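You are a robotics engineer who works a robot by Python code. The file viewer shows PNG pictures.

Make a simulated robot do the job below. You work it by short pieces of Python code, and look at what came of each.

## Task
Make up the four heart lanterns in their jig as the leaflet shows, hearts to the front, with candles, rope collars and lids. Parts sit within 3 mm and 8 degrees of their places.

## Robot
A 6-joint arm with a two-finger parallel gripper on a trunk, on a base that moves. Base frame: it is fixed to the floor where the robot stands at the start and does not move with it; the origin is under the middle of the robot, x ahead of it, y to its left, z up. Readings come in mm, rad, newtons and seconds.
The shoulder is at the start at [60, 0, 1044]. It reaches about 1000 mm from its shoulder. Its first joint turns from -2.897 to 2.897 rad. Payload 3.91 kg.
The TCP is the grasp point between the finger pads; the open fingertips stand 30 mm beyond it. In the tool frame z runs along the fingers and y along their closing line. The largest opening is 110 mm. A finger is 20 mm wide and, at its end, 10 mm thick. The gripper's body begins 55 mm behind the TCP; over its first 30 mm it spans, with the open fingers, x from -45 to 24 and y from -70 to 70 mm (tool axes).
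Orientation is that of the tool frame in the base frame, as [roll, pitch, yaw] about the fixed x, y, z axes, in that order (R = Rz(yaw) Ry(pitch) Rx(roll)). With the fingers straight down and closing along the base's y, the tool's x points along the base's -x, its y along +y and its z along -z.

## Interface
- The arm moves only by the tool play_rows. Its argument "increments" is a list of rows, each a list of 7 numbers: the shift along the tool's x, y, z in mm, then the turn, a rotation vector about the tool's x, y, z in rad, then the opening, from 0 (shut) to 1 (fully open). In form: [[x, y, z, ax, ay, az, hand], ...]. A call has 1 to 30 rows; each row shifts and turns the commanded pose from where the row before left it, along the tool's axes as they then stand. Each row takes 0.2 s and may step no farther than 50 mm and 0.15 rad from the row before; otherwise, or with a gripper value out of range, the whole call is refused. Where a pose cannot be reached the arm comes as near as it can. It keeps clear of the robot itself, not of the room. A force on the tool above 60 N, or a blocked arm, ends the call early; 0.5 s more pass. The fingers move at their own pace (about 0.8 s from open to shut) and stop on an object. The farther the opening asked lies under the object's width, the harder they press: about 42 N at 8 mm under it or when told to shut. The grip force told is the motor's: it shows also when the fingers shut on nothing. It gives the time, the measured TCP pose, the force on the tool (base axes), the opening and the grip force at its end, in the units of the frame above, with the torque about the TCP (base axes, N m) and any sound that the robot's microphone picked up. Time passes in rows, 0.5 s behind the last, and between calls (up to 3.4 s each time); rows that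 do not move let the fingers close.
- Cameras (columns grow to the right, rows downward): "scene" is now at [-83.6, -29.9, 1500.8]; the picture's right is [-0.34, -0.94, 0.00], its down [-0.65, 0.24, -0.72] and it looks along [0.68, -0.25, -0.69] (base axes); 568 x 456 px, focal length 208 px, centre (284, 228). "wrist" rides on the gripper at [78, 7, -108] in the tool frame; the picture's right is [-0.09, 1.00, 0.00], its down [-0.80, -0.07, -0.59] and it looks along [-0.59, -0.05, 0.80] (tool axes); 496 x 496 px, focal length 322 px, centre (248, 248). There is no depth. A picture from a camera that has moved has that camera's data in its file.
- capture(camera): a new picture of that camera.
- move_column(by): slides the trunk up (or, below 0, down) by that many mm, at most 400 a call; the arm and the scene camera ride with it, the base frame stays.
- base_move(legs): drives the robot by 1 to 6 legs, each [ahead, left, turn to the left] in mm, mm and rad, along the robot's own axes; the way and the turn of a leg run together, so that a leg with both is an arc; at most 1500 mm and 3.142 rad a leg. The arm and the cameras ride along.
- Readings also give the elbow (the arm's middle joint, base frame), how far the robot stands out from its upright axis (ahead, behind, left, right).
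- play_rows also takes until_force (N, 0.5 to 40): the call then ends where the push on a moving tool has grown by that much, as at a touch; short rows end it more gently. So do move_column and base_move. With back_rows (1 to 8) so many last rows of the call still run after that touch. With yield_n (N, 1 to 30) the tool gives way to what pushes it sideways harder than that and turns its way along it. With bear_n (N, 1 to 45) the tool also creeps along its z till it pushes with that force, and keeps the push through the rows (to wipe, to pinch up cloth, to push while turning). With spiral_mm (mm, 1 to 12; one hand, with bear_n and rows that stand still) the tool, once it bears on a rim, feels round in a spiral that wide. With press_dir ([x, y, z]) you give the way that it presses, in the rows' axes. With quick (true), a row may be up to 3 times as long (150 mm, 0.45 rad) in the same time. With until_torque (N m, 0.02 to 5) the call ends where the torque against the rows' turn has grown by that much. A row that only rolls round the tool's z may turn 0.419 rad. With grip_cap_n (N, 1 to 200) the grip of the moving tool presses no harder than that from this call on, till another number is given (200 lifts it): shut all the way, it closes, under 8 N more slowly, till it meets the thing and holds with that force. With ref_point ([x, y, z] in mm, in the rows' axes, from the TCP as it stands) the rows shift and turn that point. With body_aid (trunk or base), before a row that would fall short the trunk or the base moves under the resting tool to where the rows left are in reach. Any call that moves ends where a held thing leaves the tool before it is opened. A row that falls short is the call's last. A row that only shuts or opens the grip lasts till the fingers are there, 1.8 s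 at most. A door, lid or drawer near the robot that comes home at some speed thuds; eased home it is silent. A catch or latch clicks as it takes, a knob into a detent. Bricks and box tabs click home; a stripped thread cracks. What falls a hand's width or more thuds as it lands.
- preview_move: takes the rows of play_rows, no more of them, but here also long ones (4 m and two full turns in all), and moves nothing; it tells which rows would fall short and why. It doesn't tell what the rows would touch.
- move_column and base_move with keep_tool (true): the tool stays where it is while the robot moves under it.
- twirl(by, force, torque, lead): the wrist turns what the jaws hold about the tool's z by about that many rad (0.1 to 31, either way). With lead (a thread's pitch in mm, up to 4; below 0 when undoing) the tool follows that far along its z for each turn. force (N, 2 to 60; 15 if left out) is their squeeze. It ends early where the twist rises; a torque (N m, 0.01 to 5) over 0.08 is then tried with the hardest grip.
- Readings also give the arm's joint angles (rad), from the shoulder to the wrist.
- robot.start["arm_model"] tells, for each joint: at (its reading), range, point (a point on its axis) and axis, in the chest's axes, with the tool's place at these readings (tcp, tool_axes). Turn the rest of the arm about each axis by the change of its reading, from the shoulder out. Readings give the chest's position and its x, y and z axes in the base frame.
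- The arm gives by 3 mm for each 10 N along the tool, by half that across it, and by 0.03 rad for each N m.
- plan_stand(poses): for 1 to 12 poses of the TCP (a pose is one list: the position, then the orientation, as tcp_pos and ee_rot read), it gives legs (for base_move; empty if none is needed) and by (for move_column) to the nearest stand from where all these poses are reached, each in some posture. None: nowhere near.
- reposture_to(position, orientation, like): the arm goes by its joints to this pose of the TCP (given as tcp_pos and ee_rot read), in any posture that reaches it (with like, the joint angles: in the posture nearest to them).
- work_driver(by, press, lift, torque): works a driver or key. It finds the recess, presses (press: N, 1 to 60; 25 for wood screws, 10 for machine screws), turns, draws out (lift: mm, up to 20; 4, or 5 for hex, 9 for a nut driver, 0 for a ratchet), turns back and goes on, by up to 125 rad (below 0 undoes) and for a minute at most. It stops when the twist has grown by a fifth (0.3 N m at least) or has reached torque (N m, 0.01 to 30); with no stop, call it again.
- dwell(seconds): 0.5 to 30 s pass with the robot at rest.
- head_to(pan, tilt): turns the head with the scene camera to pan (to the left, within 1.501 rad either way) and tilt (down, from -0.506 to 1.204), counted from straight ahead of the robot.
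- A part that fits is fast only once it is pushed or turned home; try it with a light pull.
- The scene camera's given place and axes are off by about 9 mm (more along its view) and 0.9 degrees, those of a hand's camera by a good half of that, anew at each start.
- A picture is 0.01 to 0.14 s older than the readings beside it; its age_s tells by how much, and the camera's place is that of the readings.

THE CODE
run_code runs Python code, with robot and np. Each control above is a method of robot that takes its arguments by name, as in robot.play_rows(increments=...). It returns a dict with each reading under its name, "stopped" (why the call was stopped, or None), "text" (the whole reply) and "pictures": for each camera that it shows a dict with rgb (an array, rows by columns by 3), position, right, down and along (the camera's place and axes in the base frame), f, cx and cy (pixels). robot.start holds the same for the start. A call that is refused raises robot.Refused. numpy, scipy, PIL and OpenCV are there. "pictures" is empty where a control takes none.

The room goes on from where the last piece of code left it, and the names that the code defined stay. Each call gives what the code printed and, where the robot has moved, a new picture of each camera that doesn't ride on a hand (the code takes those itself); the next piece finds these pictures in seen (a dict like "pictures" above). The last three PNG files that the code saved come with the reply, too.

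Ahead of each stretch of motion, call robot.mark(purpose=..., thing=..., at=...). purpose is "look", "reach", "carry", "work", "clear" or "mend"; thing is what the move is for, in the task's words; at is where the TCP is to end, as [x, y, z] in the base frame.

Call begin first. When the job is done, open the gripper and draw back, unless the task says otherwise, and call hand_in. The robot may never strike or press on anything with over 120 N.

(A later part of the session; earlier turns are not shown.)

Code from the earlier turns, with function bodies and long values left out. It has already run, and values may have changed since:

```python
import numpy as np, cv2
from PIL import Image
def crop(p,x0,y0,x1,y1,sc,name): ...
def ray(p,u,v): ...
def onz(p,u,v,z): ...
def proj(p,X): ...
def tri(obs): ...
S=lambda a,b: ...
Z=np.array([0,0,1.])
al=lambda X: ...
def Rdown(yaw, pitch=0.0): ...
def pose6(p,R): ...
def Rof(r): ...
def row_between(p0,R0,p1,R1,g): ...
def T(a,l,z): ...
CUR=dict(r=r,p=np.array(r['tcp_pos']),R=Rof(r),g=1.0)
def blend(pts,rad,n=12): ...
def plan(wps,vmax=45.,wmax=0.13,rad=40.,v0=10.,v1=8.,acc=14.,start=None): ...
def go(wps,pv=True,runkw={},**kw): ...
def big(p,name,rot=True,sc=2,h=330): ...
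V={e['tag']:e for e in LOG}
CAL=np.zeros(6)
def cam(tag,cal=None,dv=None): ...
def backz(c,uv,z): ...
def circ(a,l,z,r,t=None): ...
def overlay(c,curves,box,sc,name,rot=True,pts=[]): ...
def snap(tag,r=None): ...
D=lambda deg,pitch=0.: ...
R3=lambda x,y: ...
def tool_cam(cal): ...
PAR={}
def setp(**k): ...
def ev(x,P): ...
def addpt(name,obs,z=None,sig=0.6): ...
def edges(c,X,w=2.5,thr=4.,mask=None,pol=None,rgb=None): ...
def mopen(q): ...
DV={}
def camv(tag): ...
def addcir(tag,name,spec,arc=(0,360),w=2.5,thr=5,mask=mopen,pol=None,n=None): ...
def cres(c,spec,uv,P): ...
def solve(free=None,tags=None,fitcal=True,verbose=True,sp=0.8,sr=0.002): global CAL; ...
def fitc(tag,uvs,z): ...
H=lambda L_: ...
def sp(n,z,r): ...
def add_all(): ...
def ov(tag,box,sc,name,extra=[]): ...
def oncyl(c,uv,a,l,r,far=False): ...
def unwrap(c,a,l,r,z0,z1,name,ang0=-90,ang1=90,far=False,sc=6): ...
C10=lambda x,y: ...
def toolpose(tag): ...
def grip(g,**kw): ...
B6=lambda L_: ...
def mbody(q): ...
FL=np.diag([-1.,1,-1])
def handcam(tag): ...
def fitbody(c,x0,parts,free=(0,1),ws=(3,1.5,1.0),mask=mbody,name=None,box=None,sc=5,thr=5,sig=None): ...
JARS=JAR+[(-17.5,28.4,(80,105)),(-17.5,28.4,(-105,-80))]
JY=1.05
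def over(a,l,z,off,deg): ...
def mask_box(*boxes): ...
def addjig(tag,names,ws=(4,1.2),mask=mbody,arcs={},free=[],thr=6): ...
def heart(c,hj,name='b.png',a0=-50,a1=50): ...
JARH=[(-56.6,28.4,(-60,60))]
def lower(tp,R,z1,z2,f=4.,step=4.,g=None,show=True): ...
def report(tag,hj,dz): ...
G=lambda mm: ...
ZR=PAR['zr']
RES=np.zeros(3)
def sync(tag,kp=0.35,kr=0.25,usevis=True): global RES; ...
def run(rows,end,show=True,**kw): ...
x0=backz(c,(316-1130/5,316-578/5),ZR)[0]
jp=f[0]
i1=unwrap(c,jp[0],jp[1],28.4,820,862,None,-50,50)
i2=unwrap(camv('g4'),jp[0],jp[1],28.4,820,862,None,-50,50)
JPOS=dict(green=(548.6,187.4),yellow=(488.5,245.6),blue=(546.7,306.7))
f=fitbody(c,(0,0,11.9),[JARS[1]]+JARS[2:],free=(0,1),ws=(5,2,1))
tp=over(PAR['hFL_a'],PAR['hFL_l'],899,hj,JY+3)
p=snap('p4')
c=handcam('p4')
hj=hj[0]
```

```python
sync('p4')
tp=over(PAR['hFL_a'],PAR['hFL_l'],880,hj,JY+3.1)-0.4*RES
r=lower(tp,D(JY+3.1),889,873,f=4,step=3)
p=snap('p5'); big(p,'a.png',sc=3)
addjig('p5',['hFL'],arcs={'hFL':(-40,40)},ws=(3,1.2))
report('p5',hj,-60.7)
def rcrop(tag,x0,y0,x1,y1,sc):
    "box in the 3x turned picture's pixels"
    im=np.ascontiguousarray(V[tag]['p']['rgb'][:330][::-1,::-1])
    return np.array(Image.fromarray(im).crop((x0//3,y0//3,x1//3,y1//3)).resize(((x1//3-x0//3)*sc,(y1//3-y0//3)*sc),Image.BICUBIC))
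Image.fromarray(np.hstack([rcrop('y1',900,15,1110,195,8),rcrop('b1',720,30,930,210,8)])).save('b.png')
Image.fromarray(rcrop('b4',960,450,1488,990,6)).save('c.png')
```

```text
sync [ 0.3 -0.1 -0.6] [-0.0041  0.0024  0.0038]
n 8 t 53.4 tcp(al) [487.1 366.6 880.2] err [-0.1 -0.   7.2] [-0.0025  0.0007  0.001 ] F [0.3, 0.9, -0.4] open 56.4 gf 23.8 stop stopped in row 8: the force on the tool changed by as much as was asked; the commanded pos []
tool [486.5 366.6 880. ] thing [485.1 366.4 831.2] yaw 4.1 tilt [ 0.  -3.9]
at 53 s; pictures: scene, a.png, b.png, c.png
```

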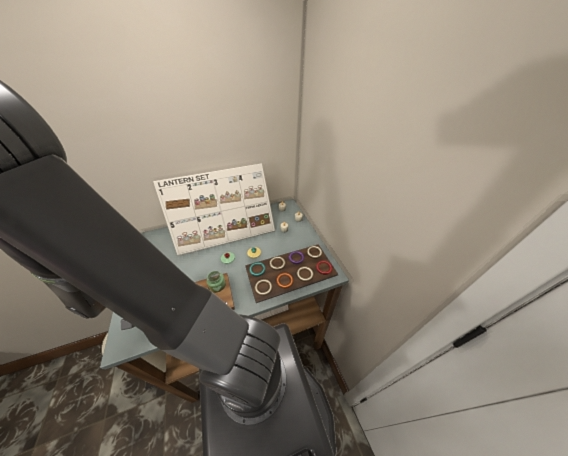

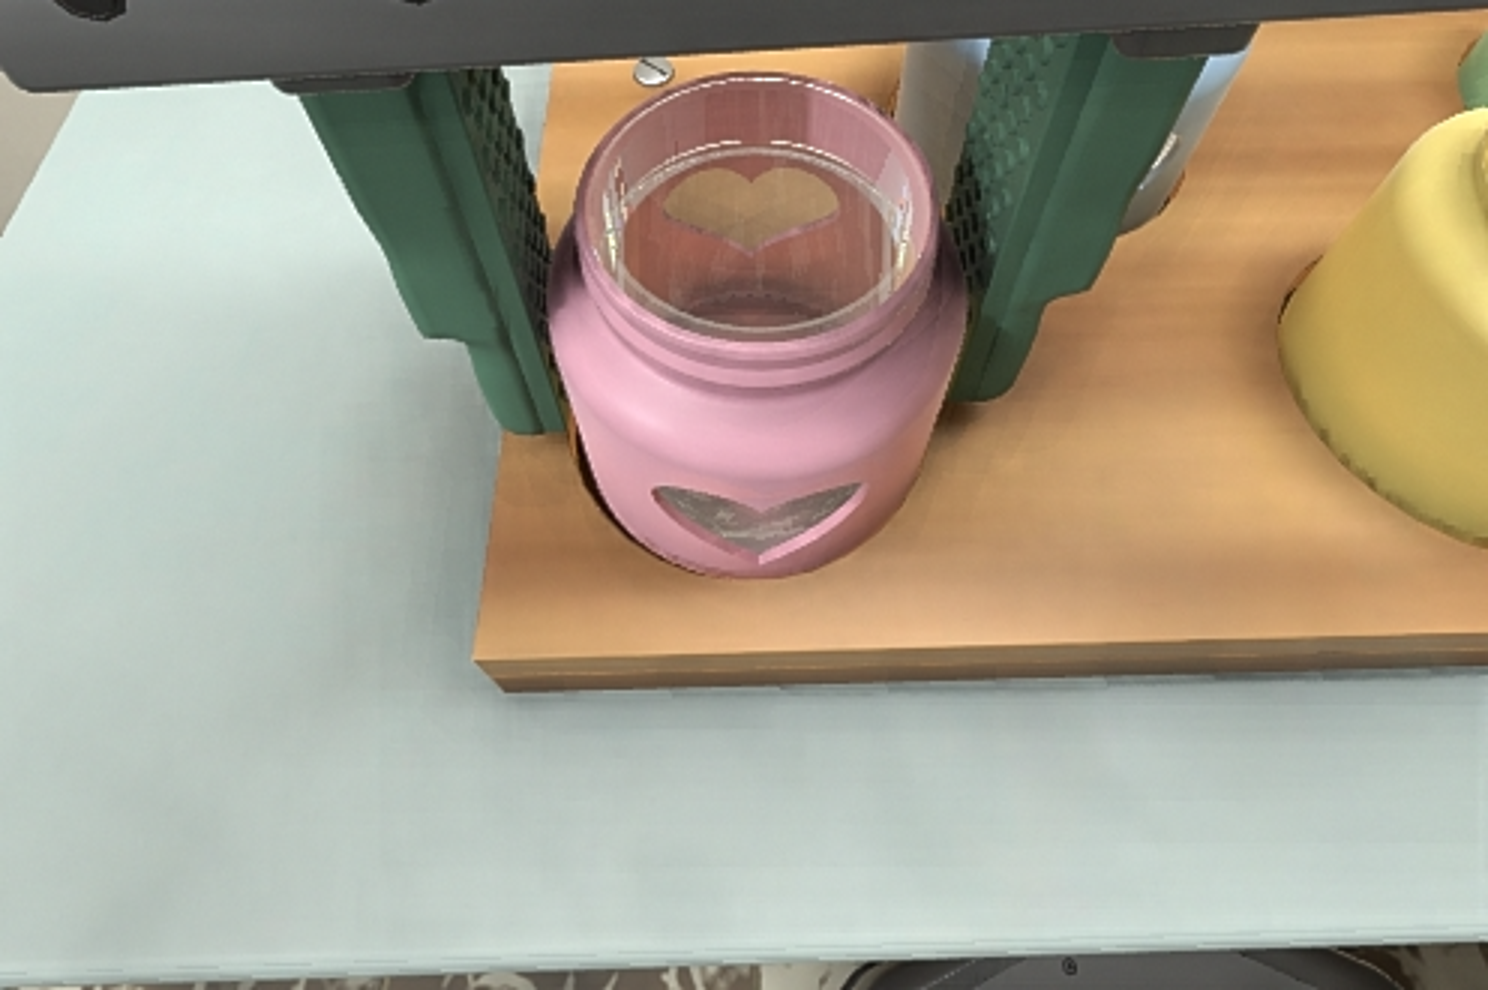

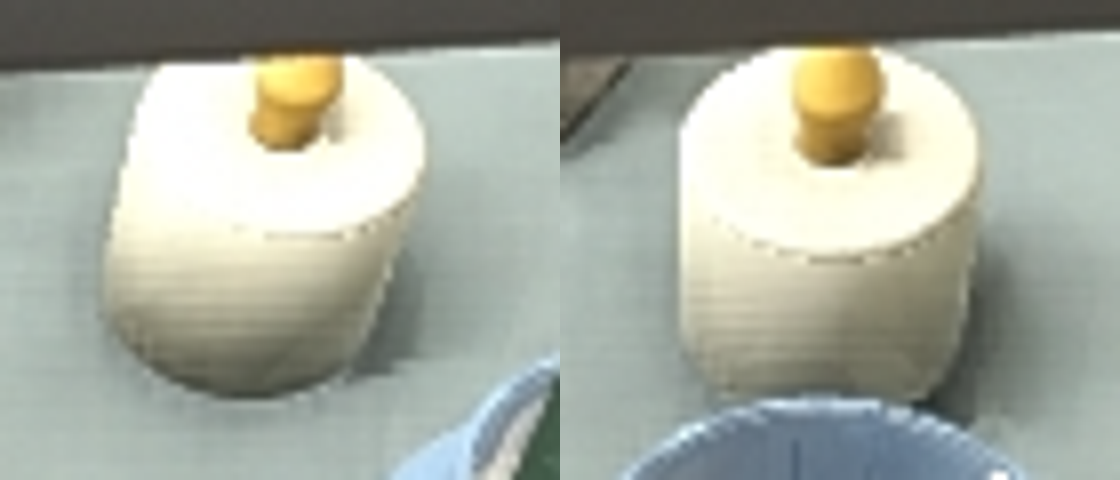

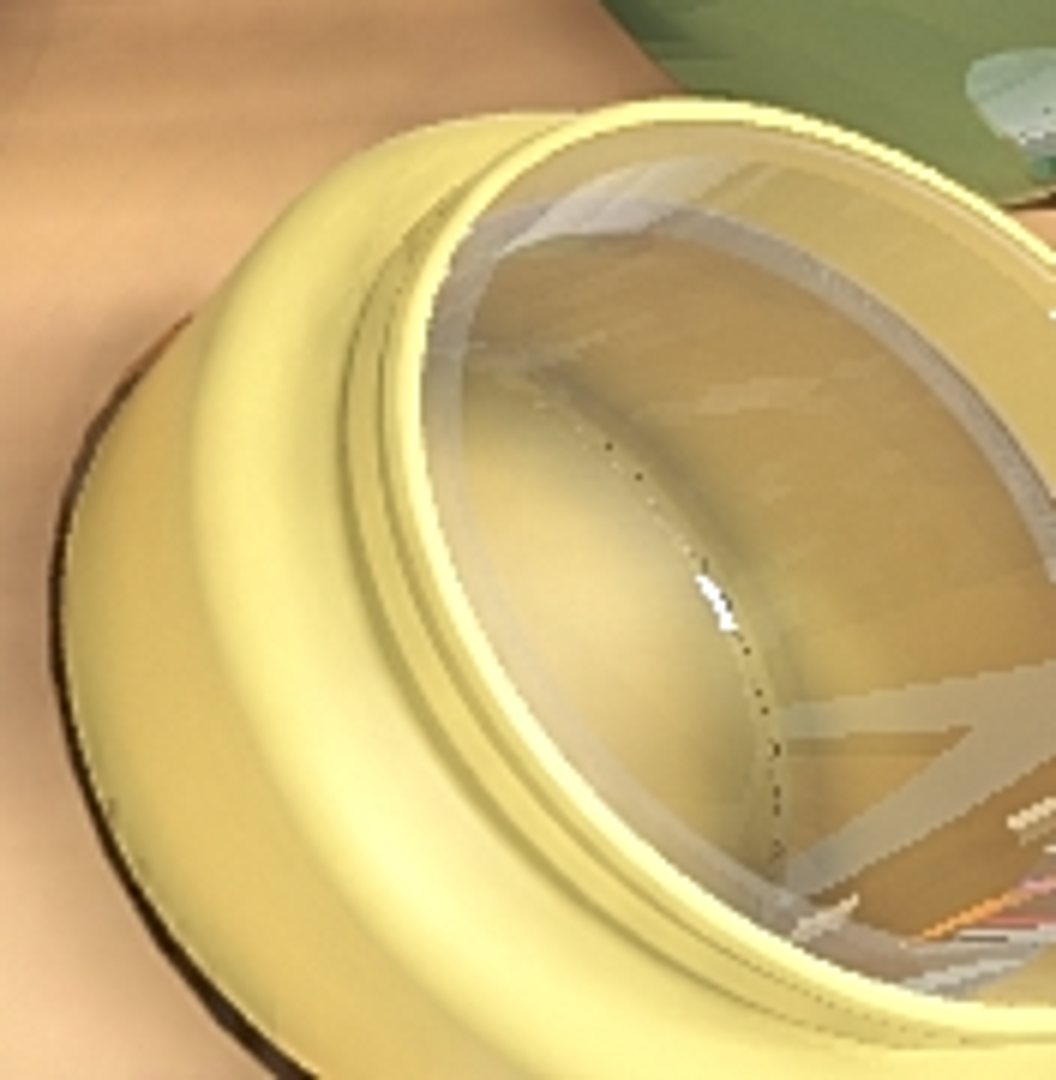

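```python
JPOS['pink']=(485.2,366.4)
U=lambda x0,y0,sc:(lambda x,y:(496-x0//3-x/sc,330-y0//3-y/sc))
uy=U(900,15,8); ub=U(720,30,8); cy,cb=camv('y1'),camv('b1')
X,e=tri([(cy,*uy(285,126)),(cb,*ub(273,141))]); print(X,e)
for z in (846,850,854):
    print(z,'top',np.round(fitc('b1',[ub(*u) for u in [(119,150),(150,85),(190,53),(370,72),(420,150),(380,225),(275,264),(170,228)]],z),1), np.round(fitc('y1',[uy(*u) for u in [(140,105),(160,68),(385,78),(426,150),(400,207),(310,239),(230,228)]],z),1))
for z in (818,820): print('bot',z,np.round(fitc('y1',[uy(*u) for u in [(104,310),(140,362),(240,399),(320,385),(360,355)]],z),1))
dist=np.linalg.norm(X-cb['position']); dep=(X-cb['position'])@cb['along']
print('flame w',(326-234)/8*dep/321.7,'base w',(308-238)/8*dep/321.7)
# far candle c2 in the leaflet view: flame tip, widest, base
c2=camv('w2'); u2=lambda x,y:(496-245-x/6,496-316-y/6)
for z in (846,850): 
    B=backz(c2,u2(1305,140),z)[0]; print('c2',B)
    for nm,u in (('tip',(1312,60)),('wide',(1310,108)),):
        o,d=ray(c2,*u2(*u)); t=((B[:2]-o[:2])@d[:2])/(d[:2]@d[:2]); print(nm,(o+t*d).round(1))
print('c2 bot',np.round(fitc('w2',[u2(*u) for u in [(1290,300),(1330,305),(1365,298),(1385,275)]],819),1))
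c1=camv('w1'); u1=lambda x,y:(316-x/5,316-y/5)
B=backz(c1,u1(146,101),X[2])[0]; print('c1',B); o,d=ray(c1,*u1(142,59)); t=((B[:2]-o[:2])@d[:2])/(d[:2]@d[:2]); print((o+t*d).round(1))
print('c1 bot',np.round(fitc('w1',[u1(*u) for u in [(102,165),(120,189),(155,198),(190,185),(205,158)]],819),1),np.round(fitc('g1',[R3(*u) for u in [(791,66),(805,86),(838,95),(870,83),(883,60)]],819),1))
# bore
for z in (866,868,870,872): print('bore',z,np.round(fitc('g2',B6([(480,222),(350,245),(260,315),(228,370),(620,238),(720,295),(775,370),(480,548),(330,525),(640,522)]),z),1))
print(PAR['jg_a'],PAR['jg_l'])
```

```text
[ 752.24199923 -134.26732975  849.35997155] [np.float64(0.17597010376963818), np.float64(0.17597010376969013)]
846 top [ 754.5 -132.7   17.7] [ 754.  -134.2   17.7]
850 top [ 750.7 -134.6   17.4] [ 749.5 -133.8   17.3]
854 top [ 747.  -136.4   17. ] [ 744.9 -133.5   17. ]
bot 818 [ 753.4 -134.4   17.5]
bot 820 [ 751.4 -134.2   17.4]
flame w 10.507843308001593 base w 7.995098169131648
c2 [ 910.07807557 -181.73921323  846.        ]
tip [ 910.3 -181.5  865.8]
wide [ 909.9 -181.9  854.1]
c2 [ 903.67998423 -176.6413051   850.        ]
tip [ 903.9 -176.4  869.5]
wide [ 903.5 -176.8  858. ]
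c2 bot [ 907.8 -176.8   19.8]
c1 [882.11859725 477.92470262 849.35997155]
[882.2 477.4 868.6]
c1 bot [883.6 478.1  18.3] [881.5 477.8  17.5]
bore 866 [778.4 441.   16.5]
bore 868 [777.5 439.7  16.1]
bore 870 [776.5 438.4  15.8]
bore 872 [775.6 437.1  15.5]
775.7555760538083 437.5376743738694
at 53 s; pictures: none, as the robot has not moved
```

```python
Image.fromarray(np.hstack([rcrop('p5',270,60,630,480,7),rcrop('p5',900,30,1260,450,7)])).save('a.png')
ct=tool_cam(CAL)
def onx(uv,x):
    o,d=ray(ct,*uv); return (o+d*(x-o[0])/d[0]).round(1)
for u in [(567,430),(540,433),(515,433),(503,428),(468,347),(460,340),(425,335),(385,255),(302,97)]: print(u,onx(R3(*u),10),onx(R3(*u),8))
for u in [(948,400),(985,402),(1008,393),(1043,305),(1090,290),(1125,215),(1203,60)]: print(u,onx(R3(*u),10),onx(R3(*u),8))
uc=U(960,450,6)
for z in (886,888,890):
    print(z,'outer',np.round(fitc('b4',[uc(*u) for u in [(690,97),(850,135),(1000,220),(590,112)]],z),1),'shell in',np.round(fitc('b4',[uc(*u) for u in [(420,400),(460,600),(600,840),(800,960),(1000,1008),(700,122),(520,180)]],z),1),'glass in',np.round(fitc('b4',[uc(*u) for u in [(461,400),(470,530),(560,740),(700,870),(850,950),(480,290)]],z),1))
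for z in (874,876,878,880): print(z,'neck low',np.round(fitc('b4',[uc(*u) for u in [(510,252),(620,234),(750,265),(900,370),(1000,490),(1050,585)]],z),1))
for z in (830,833,836,840): print(z,'floor',np.round(fitc('b4',[uc(*u) for u in [(545,403),(608,445),(638,477),(703,565),(747,650),(765,710),(777,790),(777,857)]],z),1))
print(JPOS)
```

```text
(567, 430) [10.  28.9 29.3] [ 8.  29.6 33.3]
(540, 433) [10.  33.  29.6] [ 8.  33.7 33.6]
(515, 433) [10.  36.6 29. ] [ 8.  37.4 33. ]
(503, 428) [10.  37.9 27.1] [ 8.  38.9 31. ]
(468, 347) [10.  37.7  4.1] [ 8.  38.7  7.3]
(460, 340) [10.  38.3  2.3] [ 8.  39.3  5.5]
(425, 335) [10.  42.2  0.6] [ 8.  43.3  3.7]
(385, 255) [ 10.   42.2 -16.2] [  8.   43.2 -13.6]
(302, 97) [ 10.   42.4 -40.4] [  8.   43.4 -38.6]
(948, 400) [ 10.  -28.6  28.9] [  8.  -29.6  32.8]
(985, 402) [ 10.  -34.6  30.5] [  8.  -35.8  34.5]
(1008, 393) [ 10.  -37.6  28. ] [  8. -39.  32.]
(1043, 305) [ 10.  -37.    3.8] [  8.  -38.3   7. ]
(1090, 290) [ 10.  -42.5   1. ] [  8.  -44.    4.1]
(1125, 215) [ 10.  -42.1 -14.5] [  8.  -43.6 -11.9]
(1203, 60) [ 10.  -42.2 -38.4] [  8.  -43.7 -36.5]
886 outer [491.6 243.6  21.2] shell in [489.2 243.7  21.8] glass in [488.4 244.2  19.5]
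888 outer [491.2 244.8  20.9] shell in [488.9 244.9  21.4] glass in [488.1 245.4  19.2]
890 outer [490.8 246.   20.5] shell in [488.6 246.2  21. ] glass in [487.8 246.6  18.8]
874 neck low [488.9 244.8  19.6]
876 neck low [488.6 245.9  19.3]
878 neck low [488.3 247.   19. ]
880 neck low [488.1 248.1  18.6]
830 floor [489.  245.6  25.2]
833 floor [488.7 246.8  24.7]
836 floor [488.4 248.   24.3]
840 floor [488.  249.6  23.7]
{'green': (548.6, 187.4), 'yellow': (488.5, 245.6), 'blue': (546.7, 306.7), 'pink': (485.2, 366.4)}
at 53 s; pictures: a.png
```

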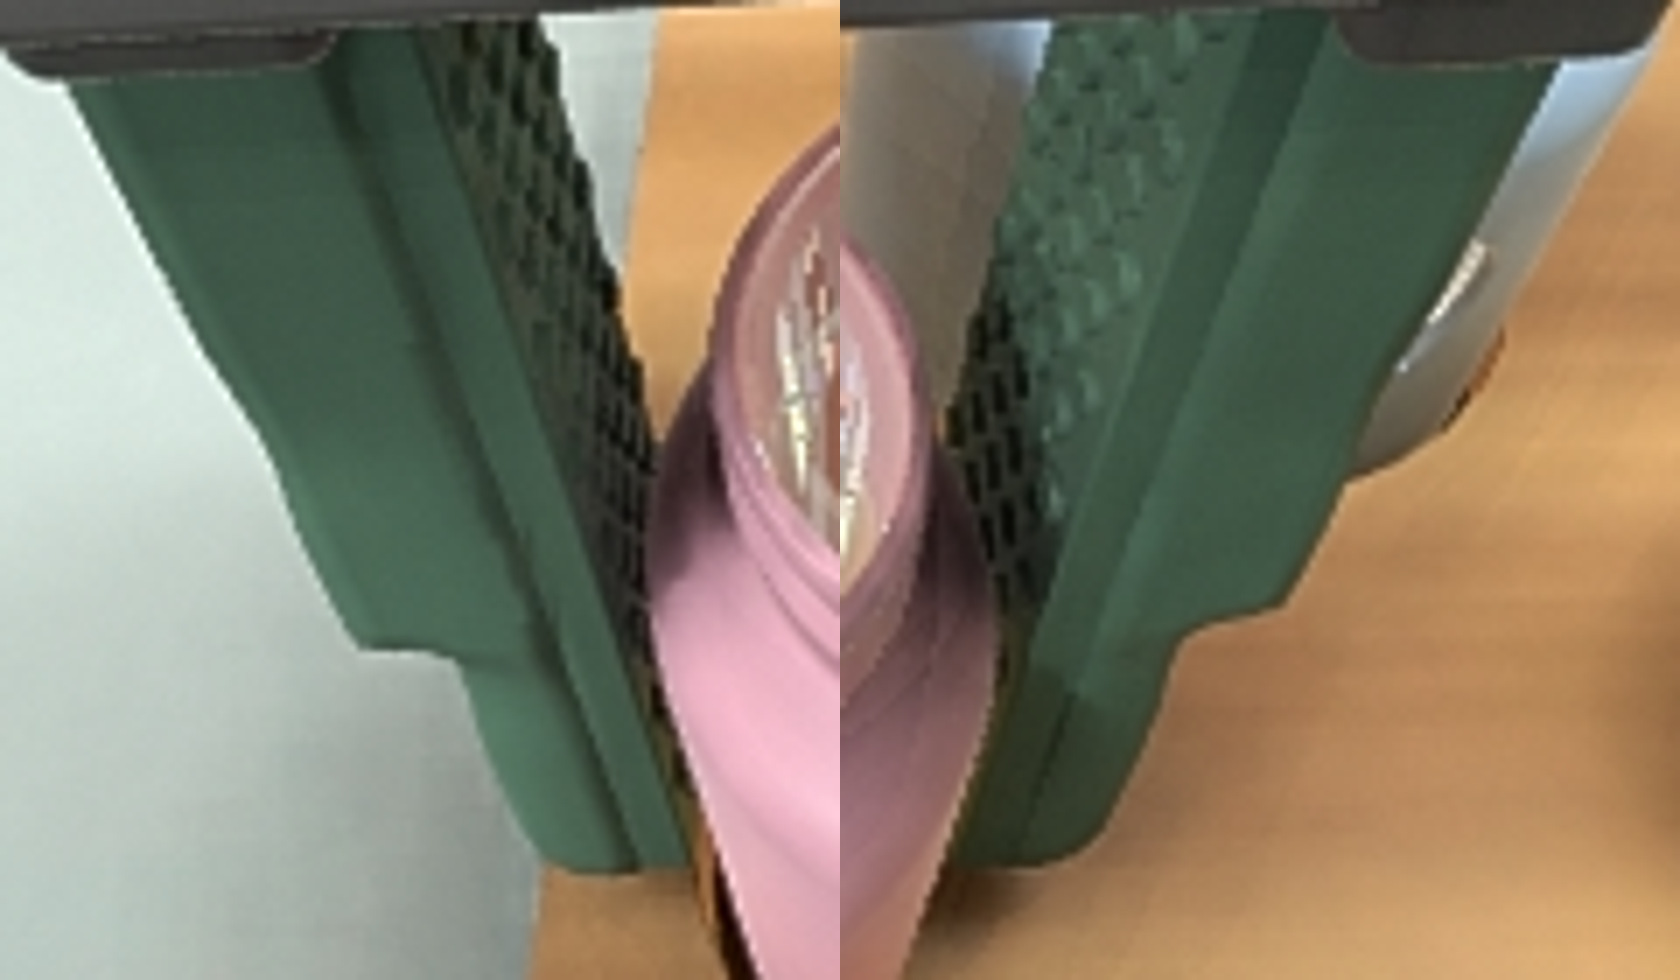

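```python
sync('p5')
robot.mark(purpose='clear',thing='pink jar',at=list(map(float,CUR['p']+60*Z)))
r=grip(G(72))
tp=T(882,477.8,883)
robot.mark(purpose='reach',thing='candle',at=list(map(float,tp)))
r=go([(CUR['p']+72*Z,None,G(72)),(tp+62*Z,D(4),G(42)),(tp+24*Z,None,G(42))],rad=30,v1=5)
p=snap('c1a'); big(p,'a.png',sc=3)
```

```text
sync [-0.7 -0.1 -0.2] [-0.0036  0.0012 -0.0002]
n 1 t 54.1 tcp(al) [487.1 366.6 879.7] err [ 0.1  0.  -0.4] [-0.0023  0.0016  0.001 ] F [-0.3, 0.7, 0.6] open 71.9 gf 0.0 stop  []
n 14 t 58.0 tcp(al) [880.5 475.5 907.5] err [-1.5 -2.3  0.5] [ 0.0001 -0.0011 -0.0004] F [0.2, -0.2, -0.4] open 41.6 gf 0.1 stop  []
at 58 s; pictures: scene, a.png
```

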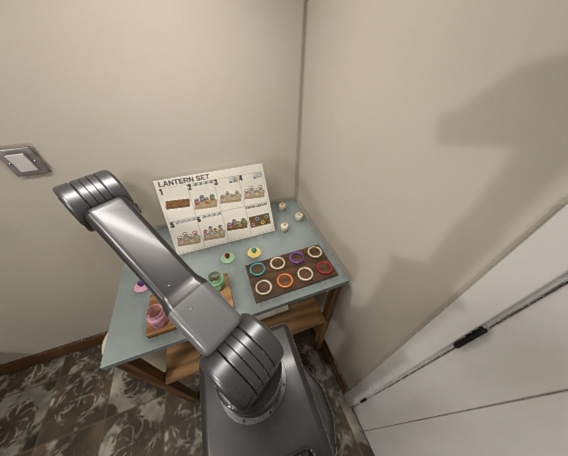

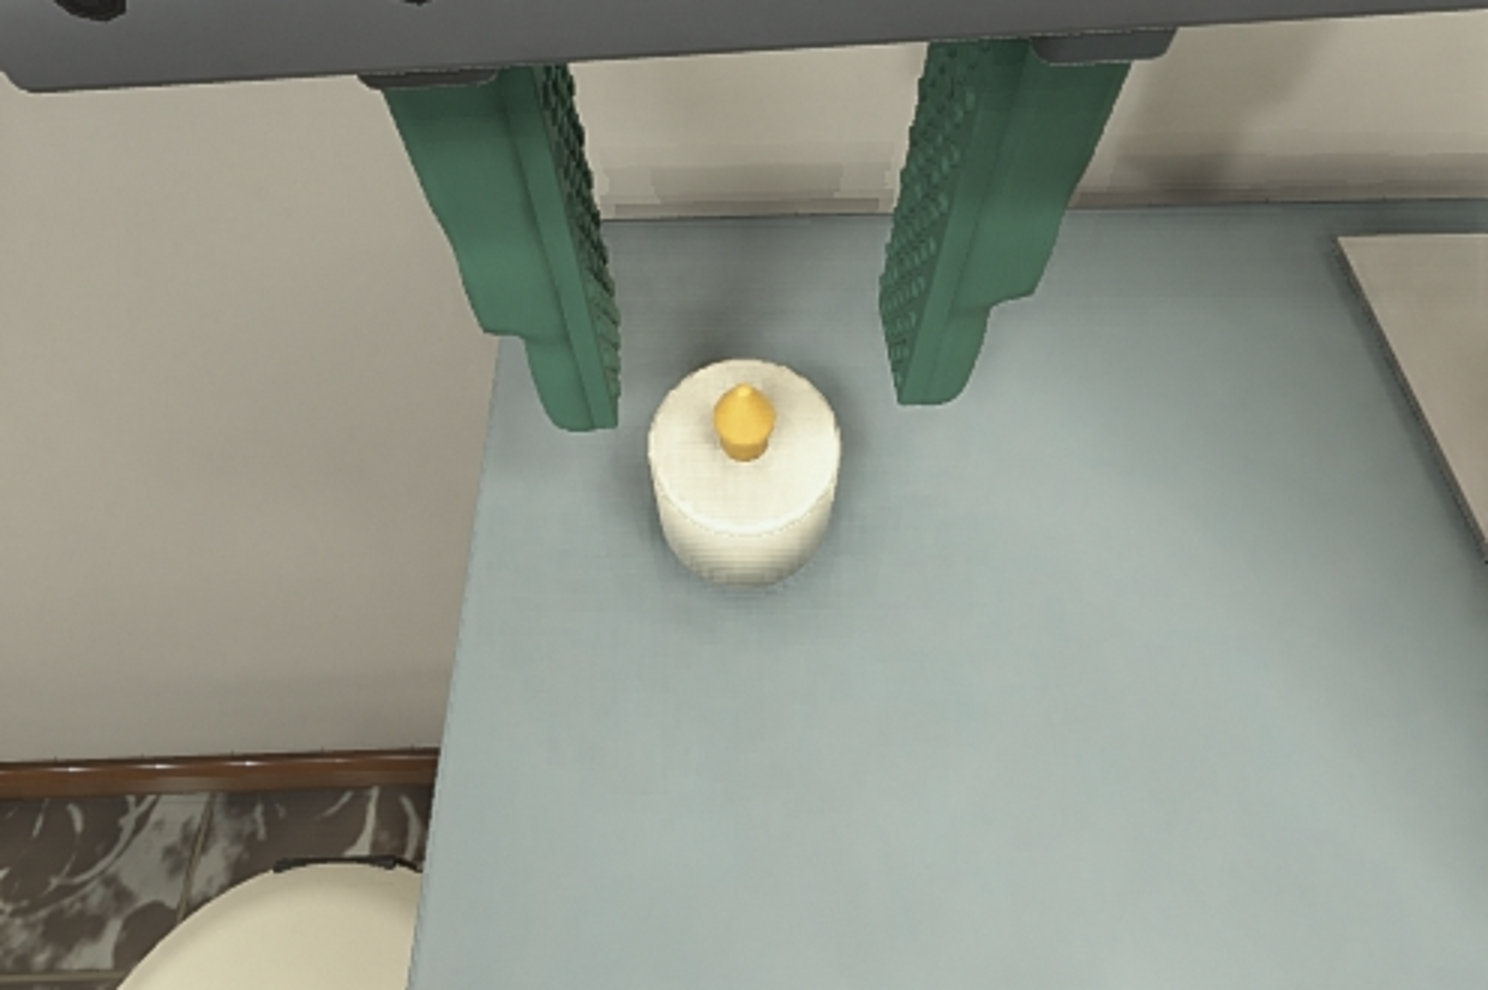

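```python
c=camv('c1a'); WP=np.ones(3)/np.sqrt(3)
CAN=[(0,17.5,(88,272)),(-30,17.5,(-60,60))]
f=fitbody(c,(882,477.8,849),CAN,free=(0,1),ws=(5,2,1),name='a.png',sc=10); print(f)
print(fitbody(c,f[0],CAN,free=(0,1,2,3),ws=(1.5,1)))
print(fitbody(c,f[0],CAN[:1],free=(0,1,3),ws=(1.5,1)), fitbody(c,f[0],CAN[1:],free=(0,1,3),ws=(1.5,1)))
print('tip',tri([(c,*R3(744,384)),(camv('w1'),*u1(142,59))]),'base',tri([(c,*R3(744,440)),(camv('w1'),*u1(146,101))]))
print('table back',backz(c,[R3(700,217),R3(1300,204)],818),'stand back corner',backz(c,R3(1337,238),818),'wall',backz(c,R3(200,795),0))
print(al(toolpose('c1a')[0]))
```

```text
(array([880.24106678, 476.94133415, 849.        ,   0.        ]), 98, 0.27)
(array([869.60032795, 477.0476868 , 872.53315339,  -2.92974966]), 115, 0.11)
(array([ 8.80748880e+02,  4.76989304e+02,  8.49000000e+02, -3.90880426e-01]), 78, 0.09) (array([875.53981163, 476.51308426, 849.        ,  -3.95074145]), 32, 0.32)
tip (array([881.49187219, 477.15131957, 869.28938666]), [np.float64(0.14743249538677186), np.float64(0.14743249538676795)]) base (array([880.11579677, 477.41248078, 851.40121014]), [np.float64(0.3368118976436108), np.float64(0.336811897643559)])
table back [[957.39721035 487.45700292 818.        ]
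 [959.56927087 335.00675989 818.        ]] stand back corner [[948.62239396 329.74750742 818.        ]] wall [[939.6069735  978.12707788   0.        ]]
[882.  475.4 906.1]
at 58 s; pictures: a.png
```

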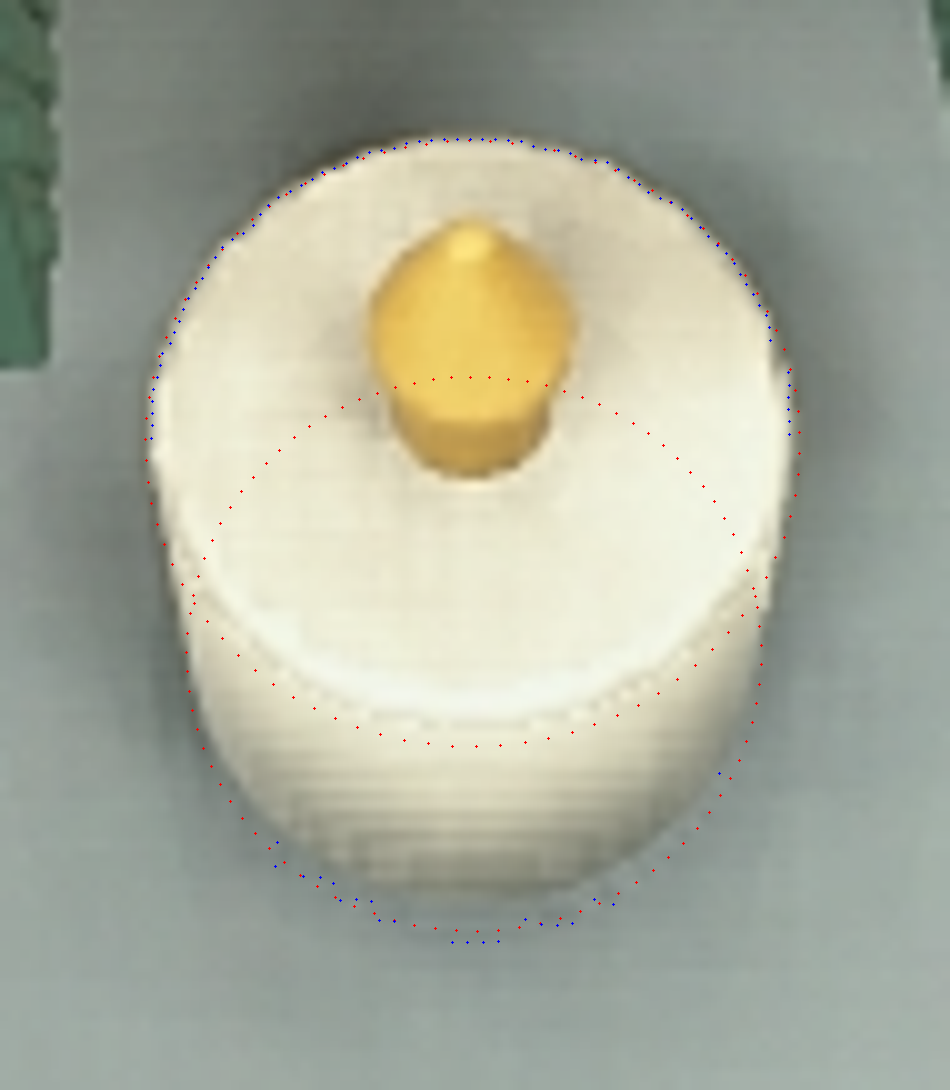

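```python
def chroma(c,w=(1,0,-1)):
    d=dict(c); g=(c['rgb'].astype(float)@np.array(w,float))+100; d['rgb']=np.clip(np.stack([g,g,g],-1),0,255).astype(np.uint8); return d
CAN=[(0,17.1,(88,272))]
print(fitbody(chroma(c),(880.7,477,849),[(-30,17.1,(-70,70))],free=(0,1),ws=(3,1.5,1)))
bias=sync('c1a',0.5,0.3); print(al(bias),al(RES))
tp=T(881,477.1,882.5)-(bias+0.7*RES)*[1,1,0]
r=go([(tp+12*Z,D(4),G(26)),(tp,None,G(24))],rad=6,vmax=12,v0=6,v1=4)
p=snap('c1b'); big(p,'a.png',sc=3)
c=handcam('c1b'); print(fitbody(c,(0,0,-33.5),[(0,17.1,(-90,90))],free=(0,1),ws=(4,2,1),name='b.png',sc=8))
print(fitbody(chroma(c),(0,0,-33.5),[(-30,17.1,(-70,70))],free=(0,1),ws=(3,1.5,1)))
```

```text
(array([881.53430492, 477.02100036, 849.        ,   0.        ]), 50, 0.13)
sync [-0.8 -2.4 -0.2] [-0.0002 -0.0009 -0.0001]
[ 0.8 -0.  -0.7] [-0.4 -1.2 -0.1]
n 3 t 59.1 tcp(al) [880.3 477.2 884.7] err [-0.2 -0.8  2.2] [ 0.0015 -0.0004 -0.0004] F [-0.4, -0.5, 0.1] open 23.5 gf 0.0 stop  []
(array([  0.41800482,  -0.22271217, -33.5       ,   0.        ]), 67, 0.36)
(array([ -0.90117657,  -0.52767095, -33.5       ,   0.        ]), 56, 0.11)
at 59 s; pictures: scene, a.png, b.png
```

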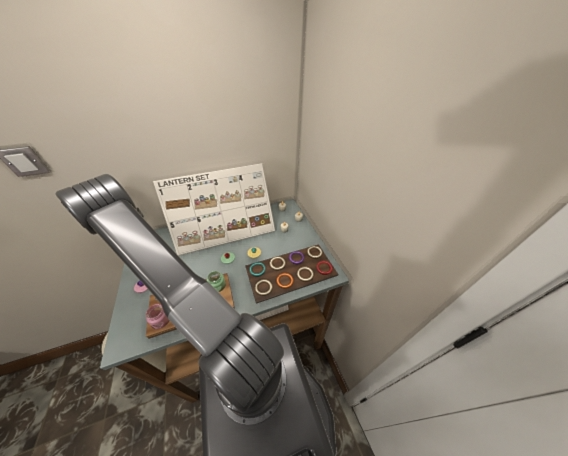

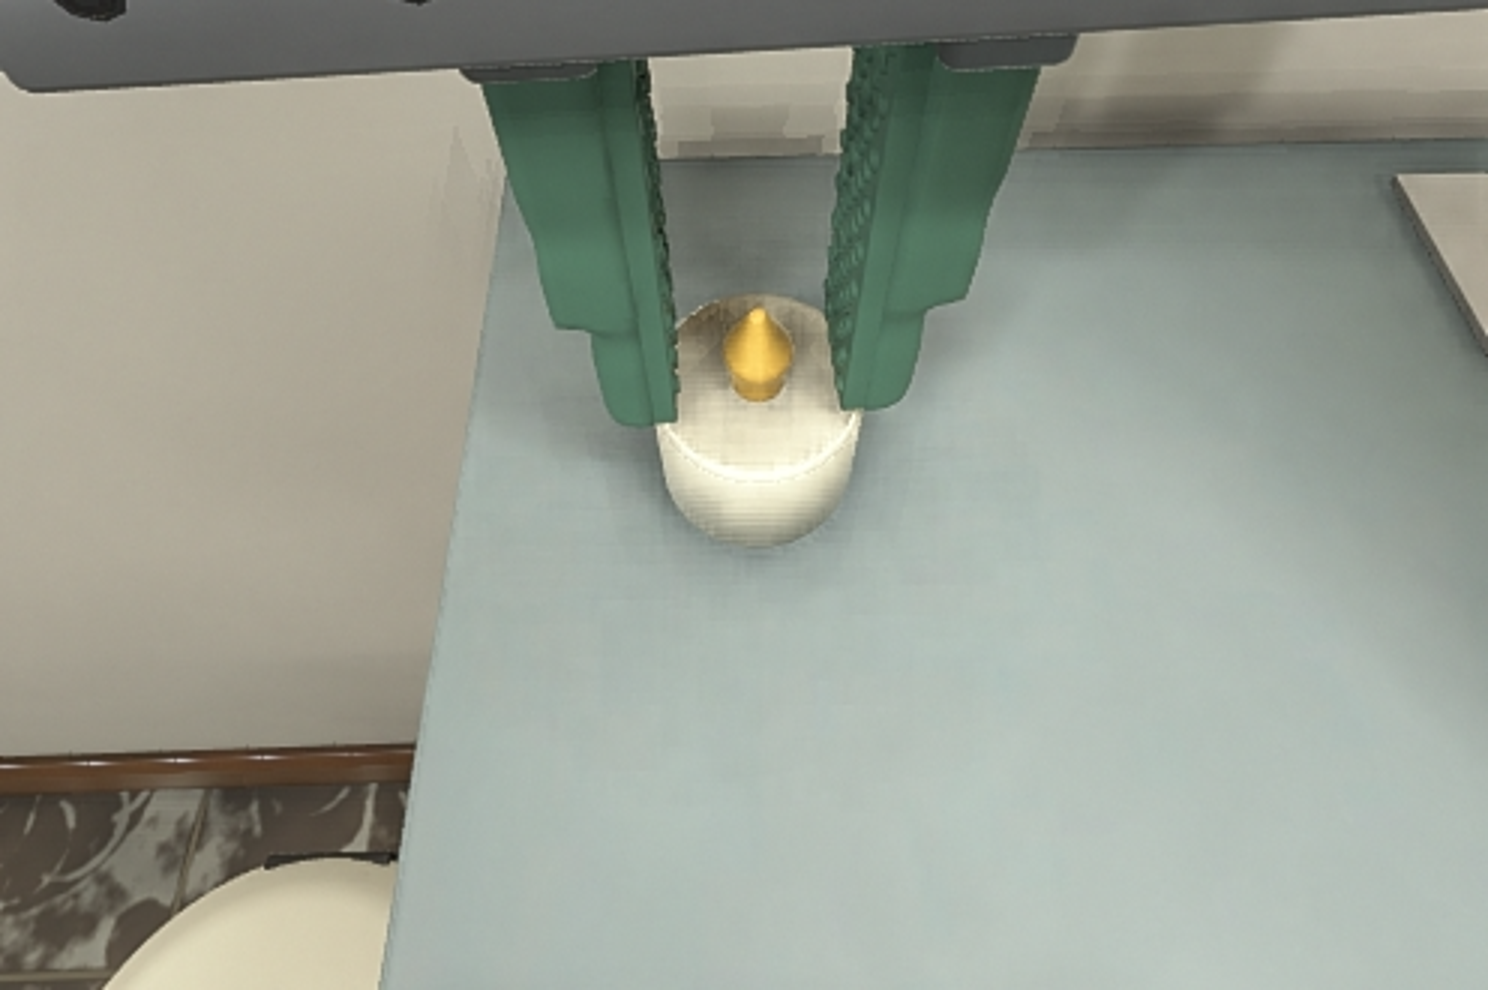

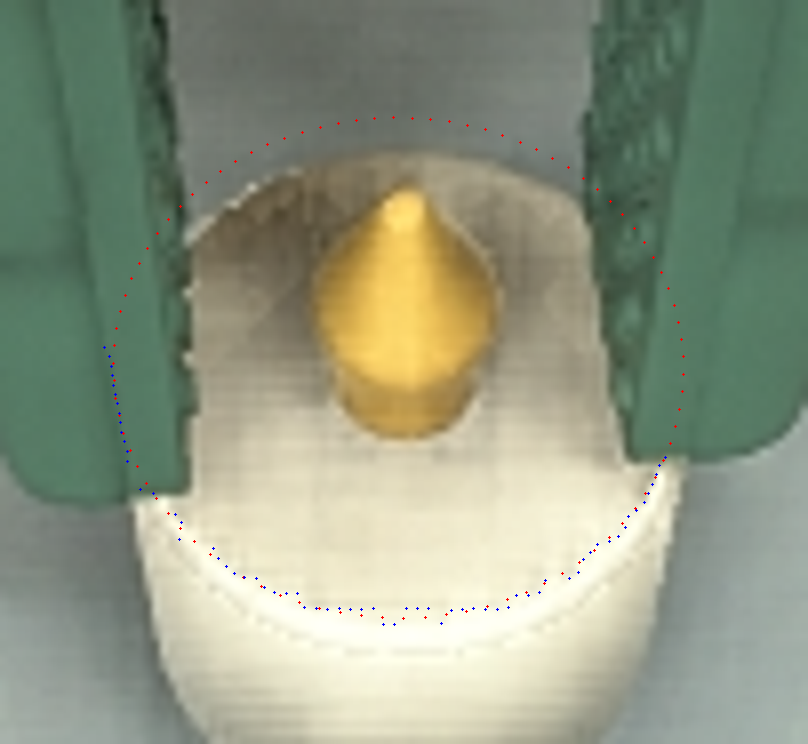

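```python
print(al(toolpose('c1b')[0]),al(V['c1b']['tcp']))
def candle_hand(tag,z,x0=(0,0),name=None,ws=(4,2,1)):
    c=handcam(tag); cc=chroma(c)
    f2=fitbody(cc,(x0[0],x0[1],z),[(-30,17.1,(-70,70))],free=(0,1),ws=ws,name=name,sc=8)
    return f2
for z in (-33.5,-35,-36.5):
    print(z,fitbody(chroma(handcam('c1b')),(-1,0,z),[(0,17.1,(145,215))],free=(0,1),ws=(4,2,1))[0].round(2),candle_hand('c1b',z)[0].round(2), backz(handcam('c1b'),R3(757,308),z+20.3).round(2))
print(backz(camv('c1a'),R3(744,384),849+20.3))
# same features in both views give the relative lift
print(tri([(camv('c1a'),*R3(1337,238)),(camv('c1b'),*R3(1394,175))]), backz(camv('c1b'),R3(1394,175),818),backz(camv('c1b'),[R3(750,157)],818))
```

```text
[880.9 477.1 883.8] [880.3 477.2 884.7]
-33.5 [ -2.19  -0.44 -33.5    0.  ] [ -0.9   -0.53 -33.5    0.  ] [[ -1.24  -0.19 -13.2 ]]
-35 [ -1.17  -0.53 -35.     0.  ] [ -0.41  -0.58 -35.     0.  ] [[ -0.26  -0.29 -14.7 ]]
-36.5 [ -0.15  -0.63 -36.5    0.  ] [  0.11  -0.63 -36.5    0.  ] [[  0.71  -0.39 -16.2 ]]
[[881.52040116 477.00698519 869.3       ]]
(array([947.39753962, 330.61716065, 819.34713729]), [np.float64(0.27305767272851983), np.float64(0.2730576727287053)]) [[948.34314499 329.24222717 818.        ]] [[956.1607654  476.76484985 818.        ]]
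at 59 s; pictures: none, as the robot has not moved
```

```python
def shift_hand(dx,dy,dz,g):
    "row for a shift given in the hand frame (ahead, left, up)"
    d=FL@np.array([dx,dy,dz],float); p=CUR['p']+CUR['R']@d
    return [float(d[0]),float(d[1]),float(d[2]),0,0,0,float(g)],(p,CUR['R'],g)
row,end=shift_hand(-0.5,-0.5,-2,G(20))
r=run([row,[0,0,0,0,0,0,0.0]],(end[0],end[1],0.0),grip_cap_n=12)
p=snap('c1c'); big(p,'a.png',sc=3)
print(candle_hand('c1c',-33.3,name='b.png'), al(toolpose('c1c')[0]))
```

```text
n 2 t 60.3 tcp(al) [879.6 478.6 882. ] err [-0.4  1.2  1.5] [-0.0012 -0.0069 -0.0014] F [0.5, -0.7, -0.6] open 10.0 gf 11.8 stop  []
(array([ 8.51546078e-01,  8.48265439e-03, -3.33000000e+01,  0.00000000e+00]), 56, 0.23) [880.4 477.6 881.5]
at 60 s; pictures: scene, a.png, b.png
```

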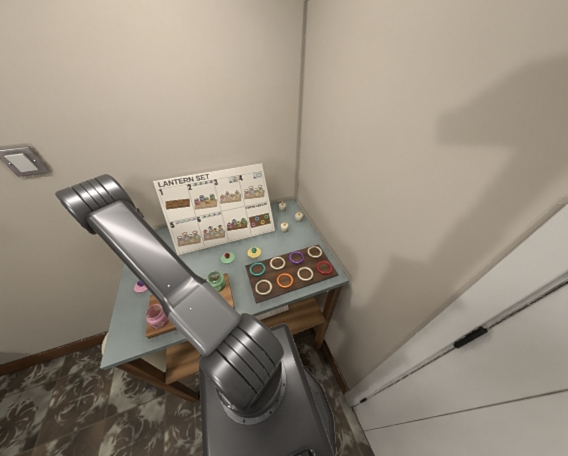

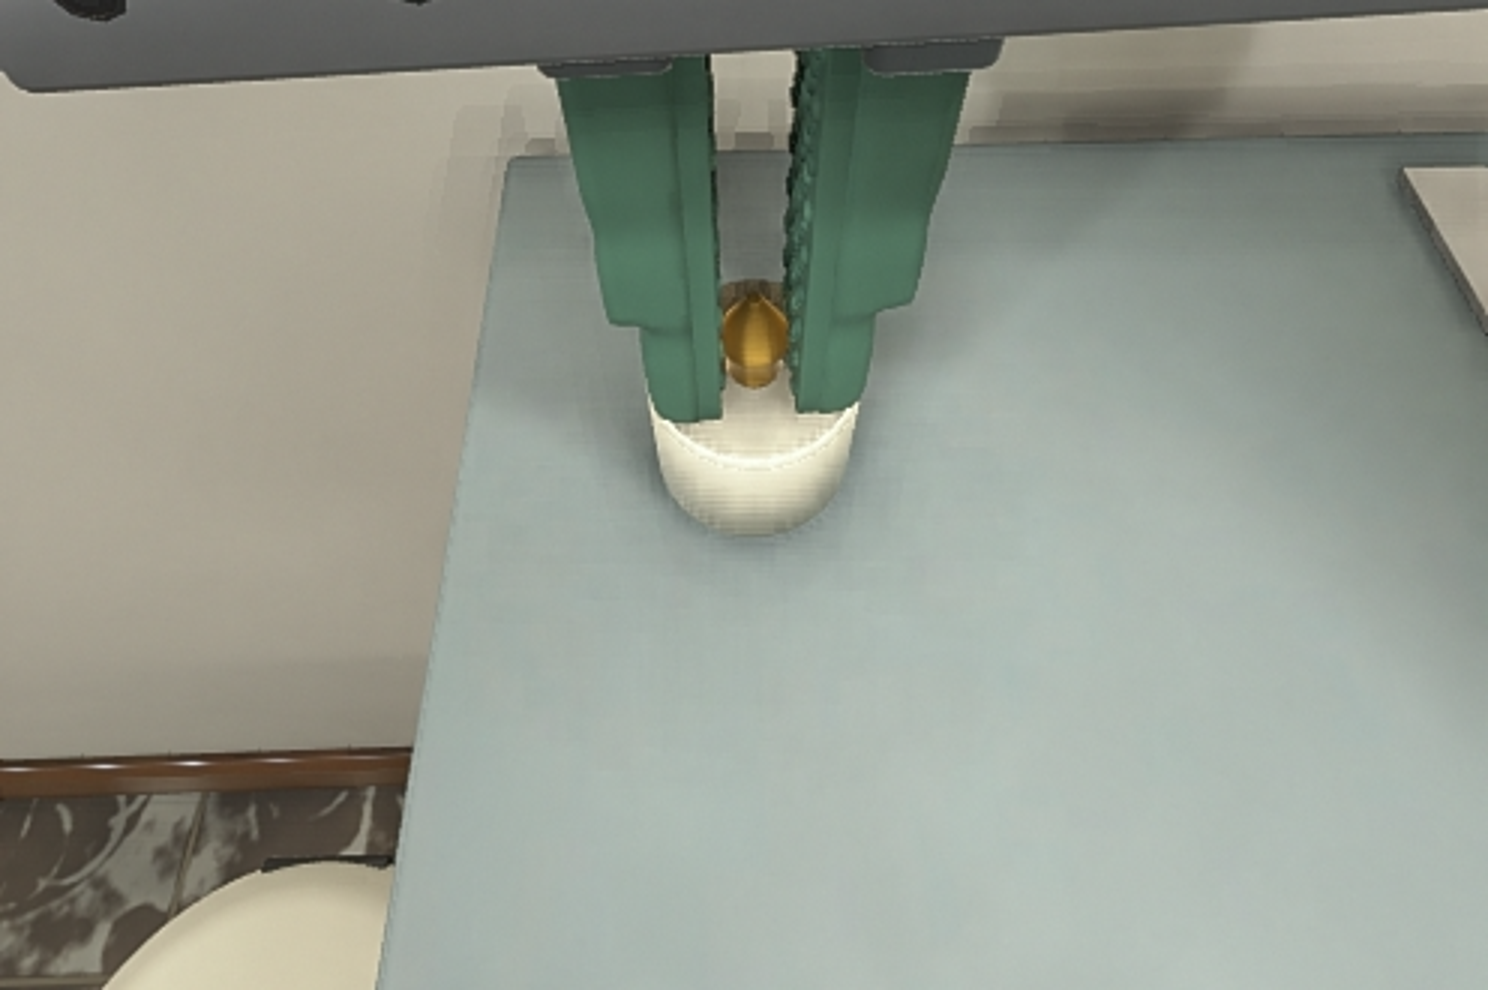

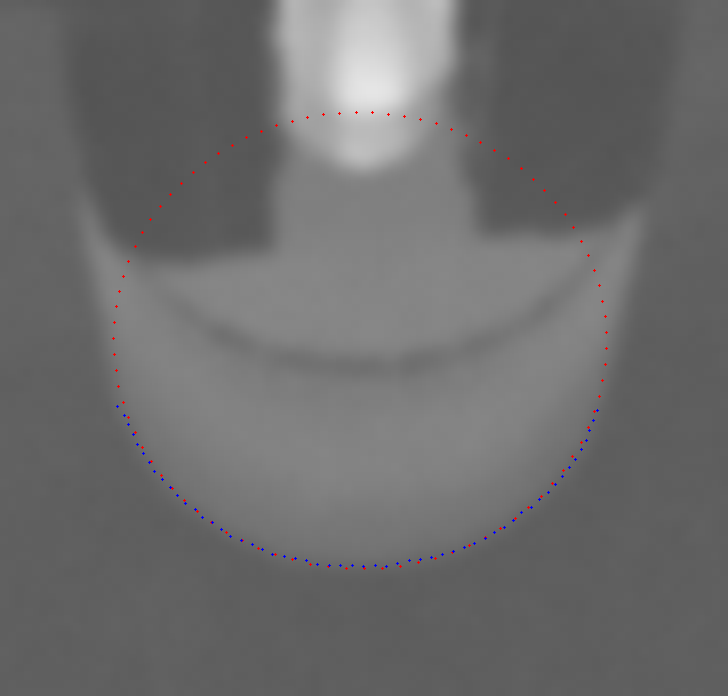

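```python
sync('c1c',0.3,0.15)
hc=np.array([0.5,0,-33.2])
tp=over(*JPOS['blue'],962,hc,4)
robot.mark(purpose='carry',thing='candle',at=list(map(float,tp-64*Z)))
r=go([(CUR['p']+85*Z,None,0),(tp+28*Z,D(4),0),(tp,None,0)],rad=35,v1=4,vmax=42)
p=snap('c1d'); big(p,'a.png',sc=3)
Image.fromarray(rcrop('c1d',570,270,960,690,8)).save('b.png')
```

```text
sync [-0.   0.7  1.2] [-0.0008 -0.0059 -0.0017]
n 14 t 64.3 tcp(al) [545.  307.2 964.3] err [-1.2  0.5  2.3] [-0.0012 -0.0069 -0.0014] F [0.3, 0.7, -0.5] open 10.0 gf 10.8 stop  []
at 64 s; pictures: scene, a.png, b.png
```

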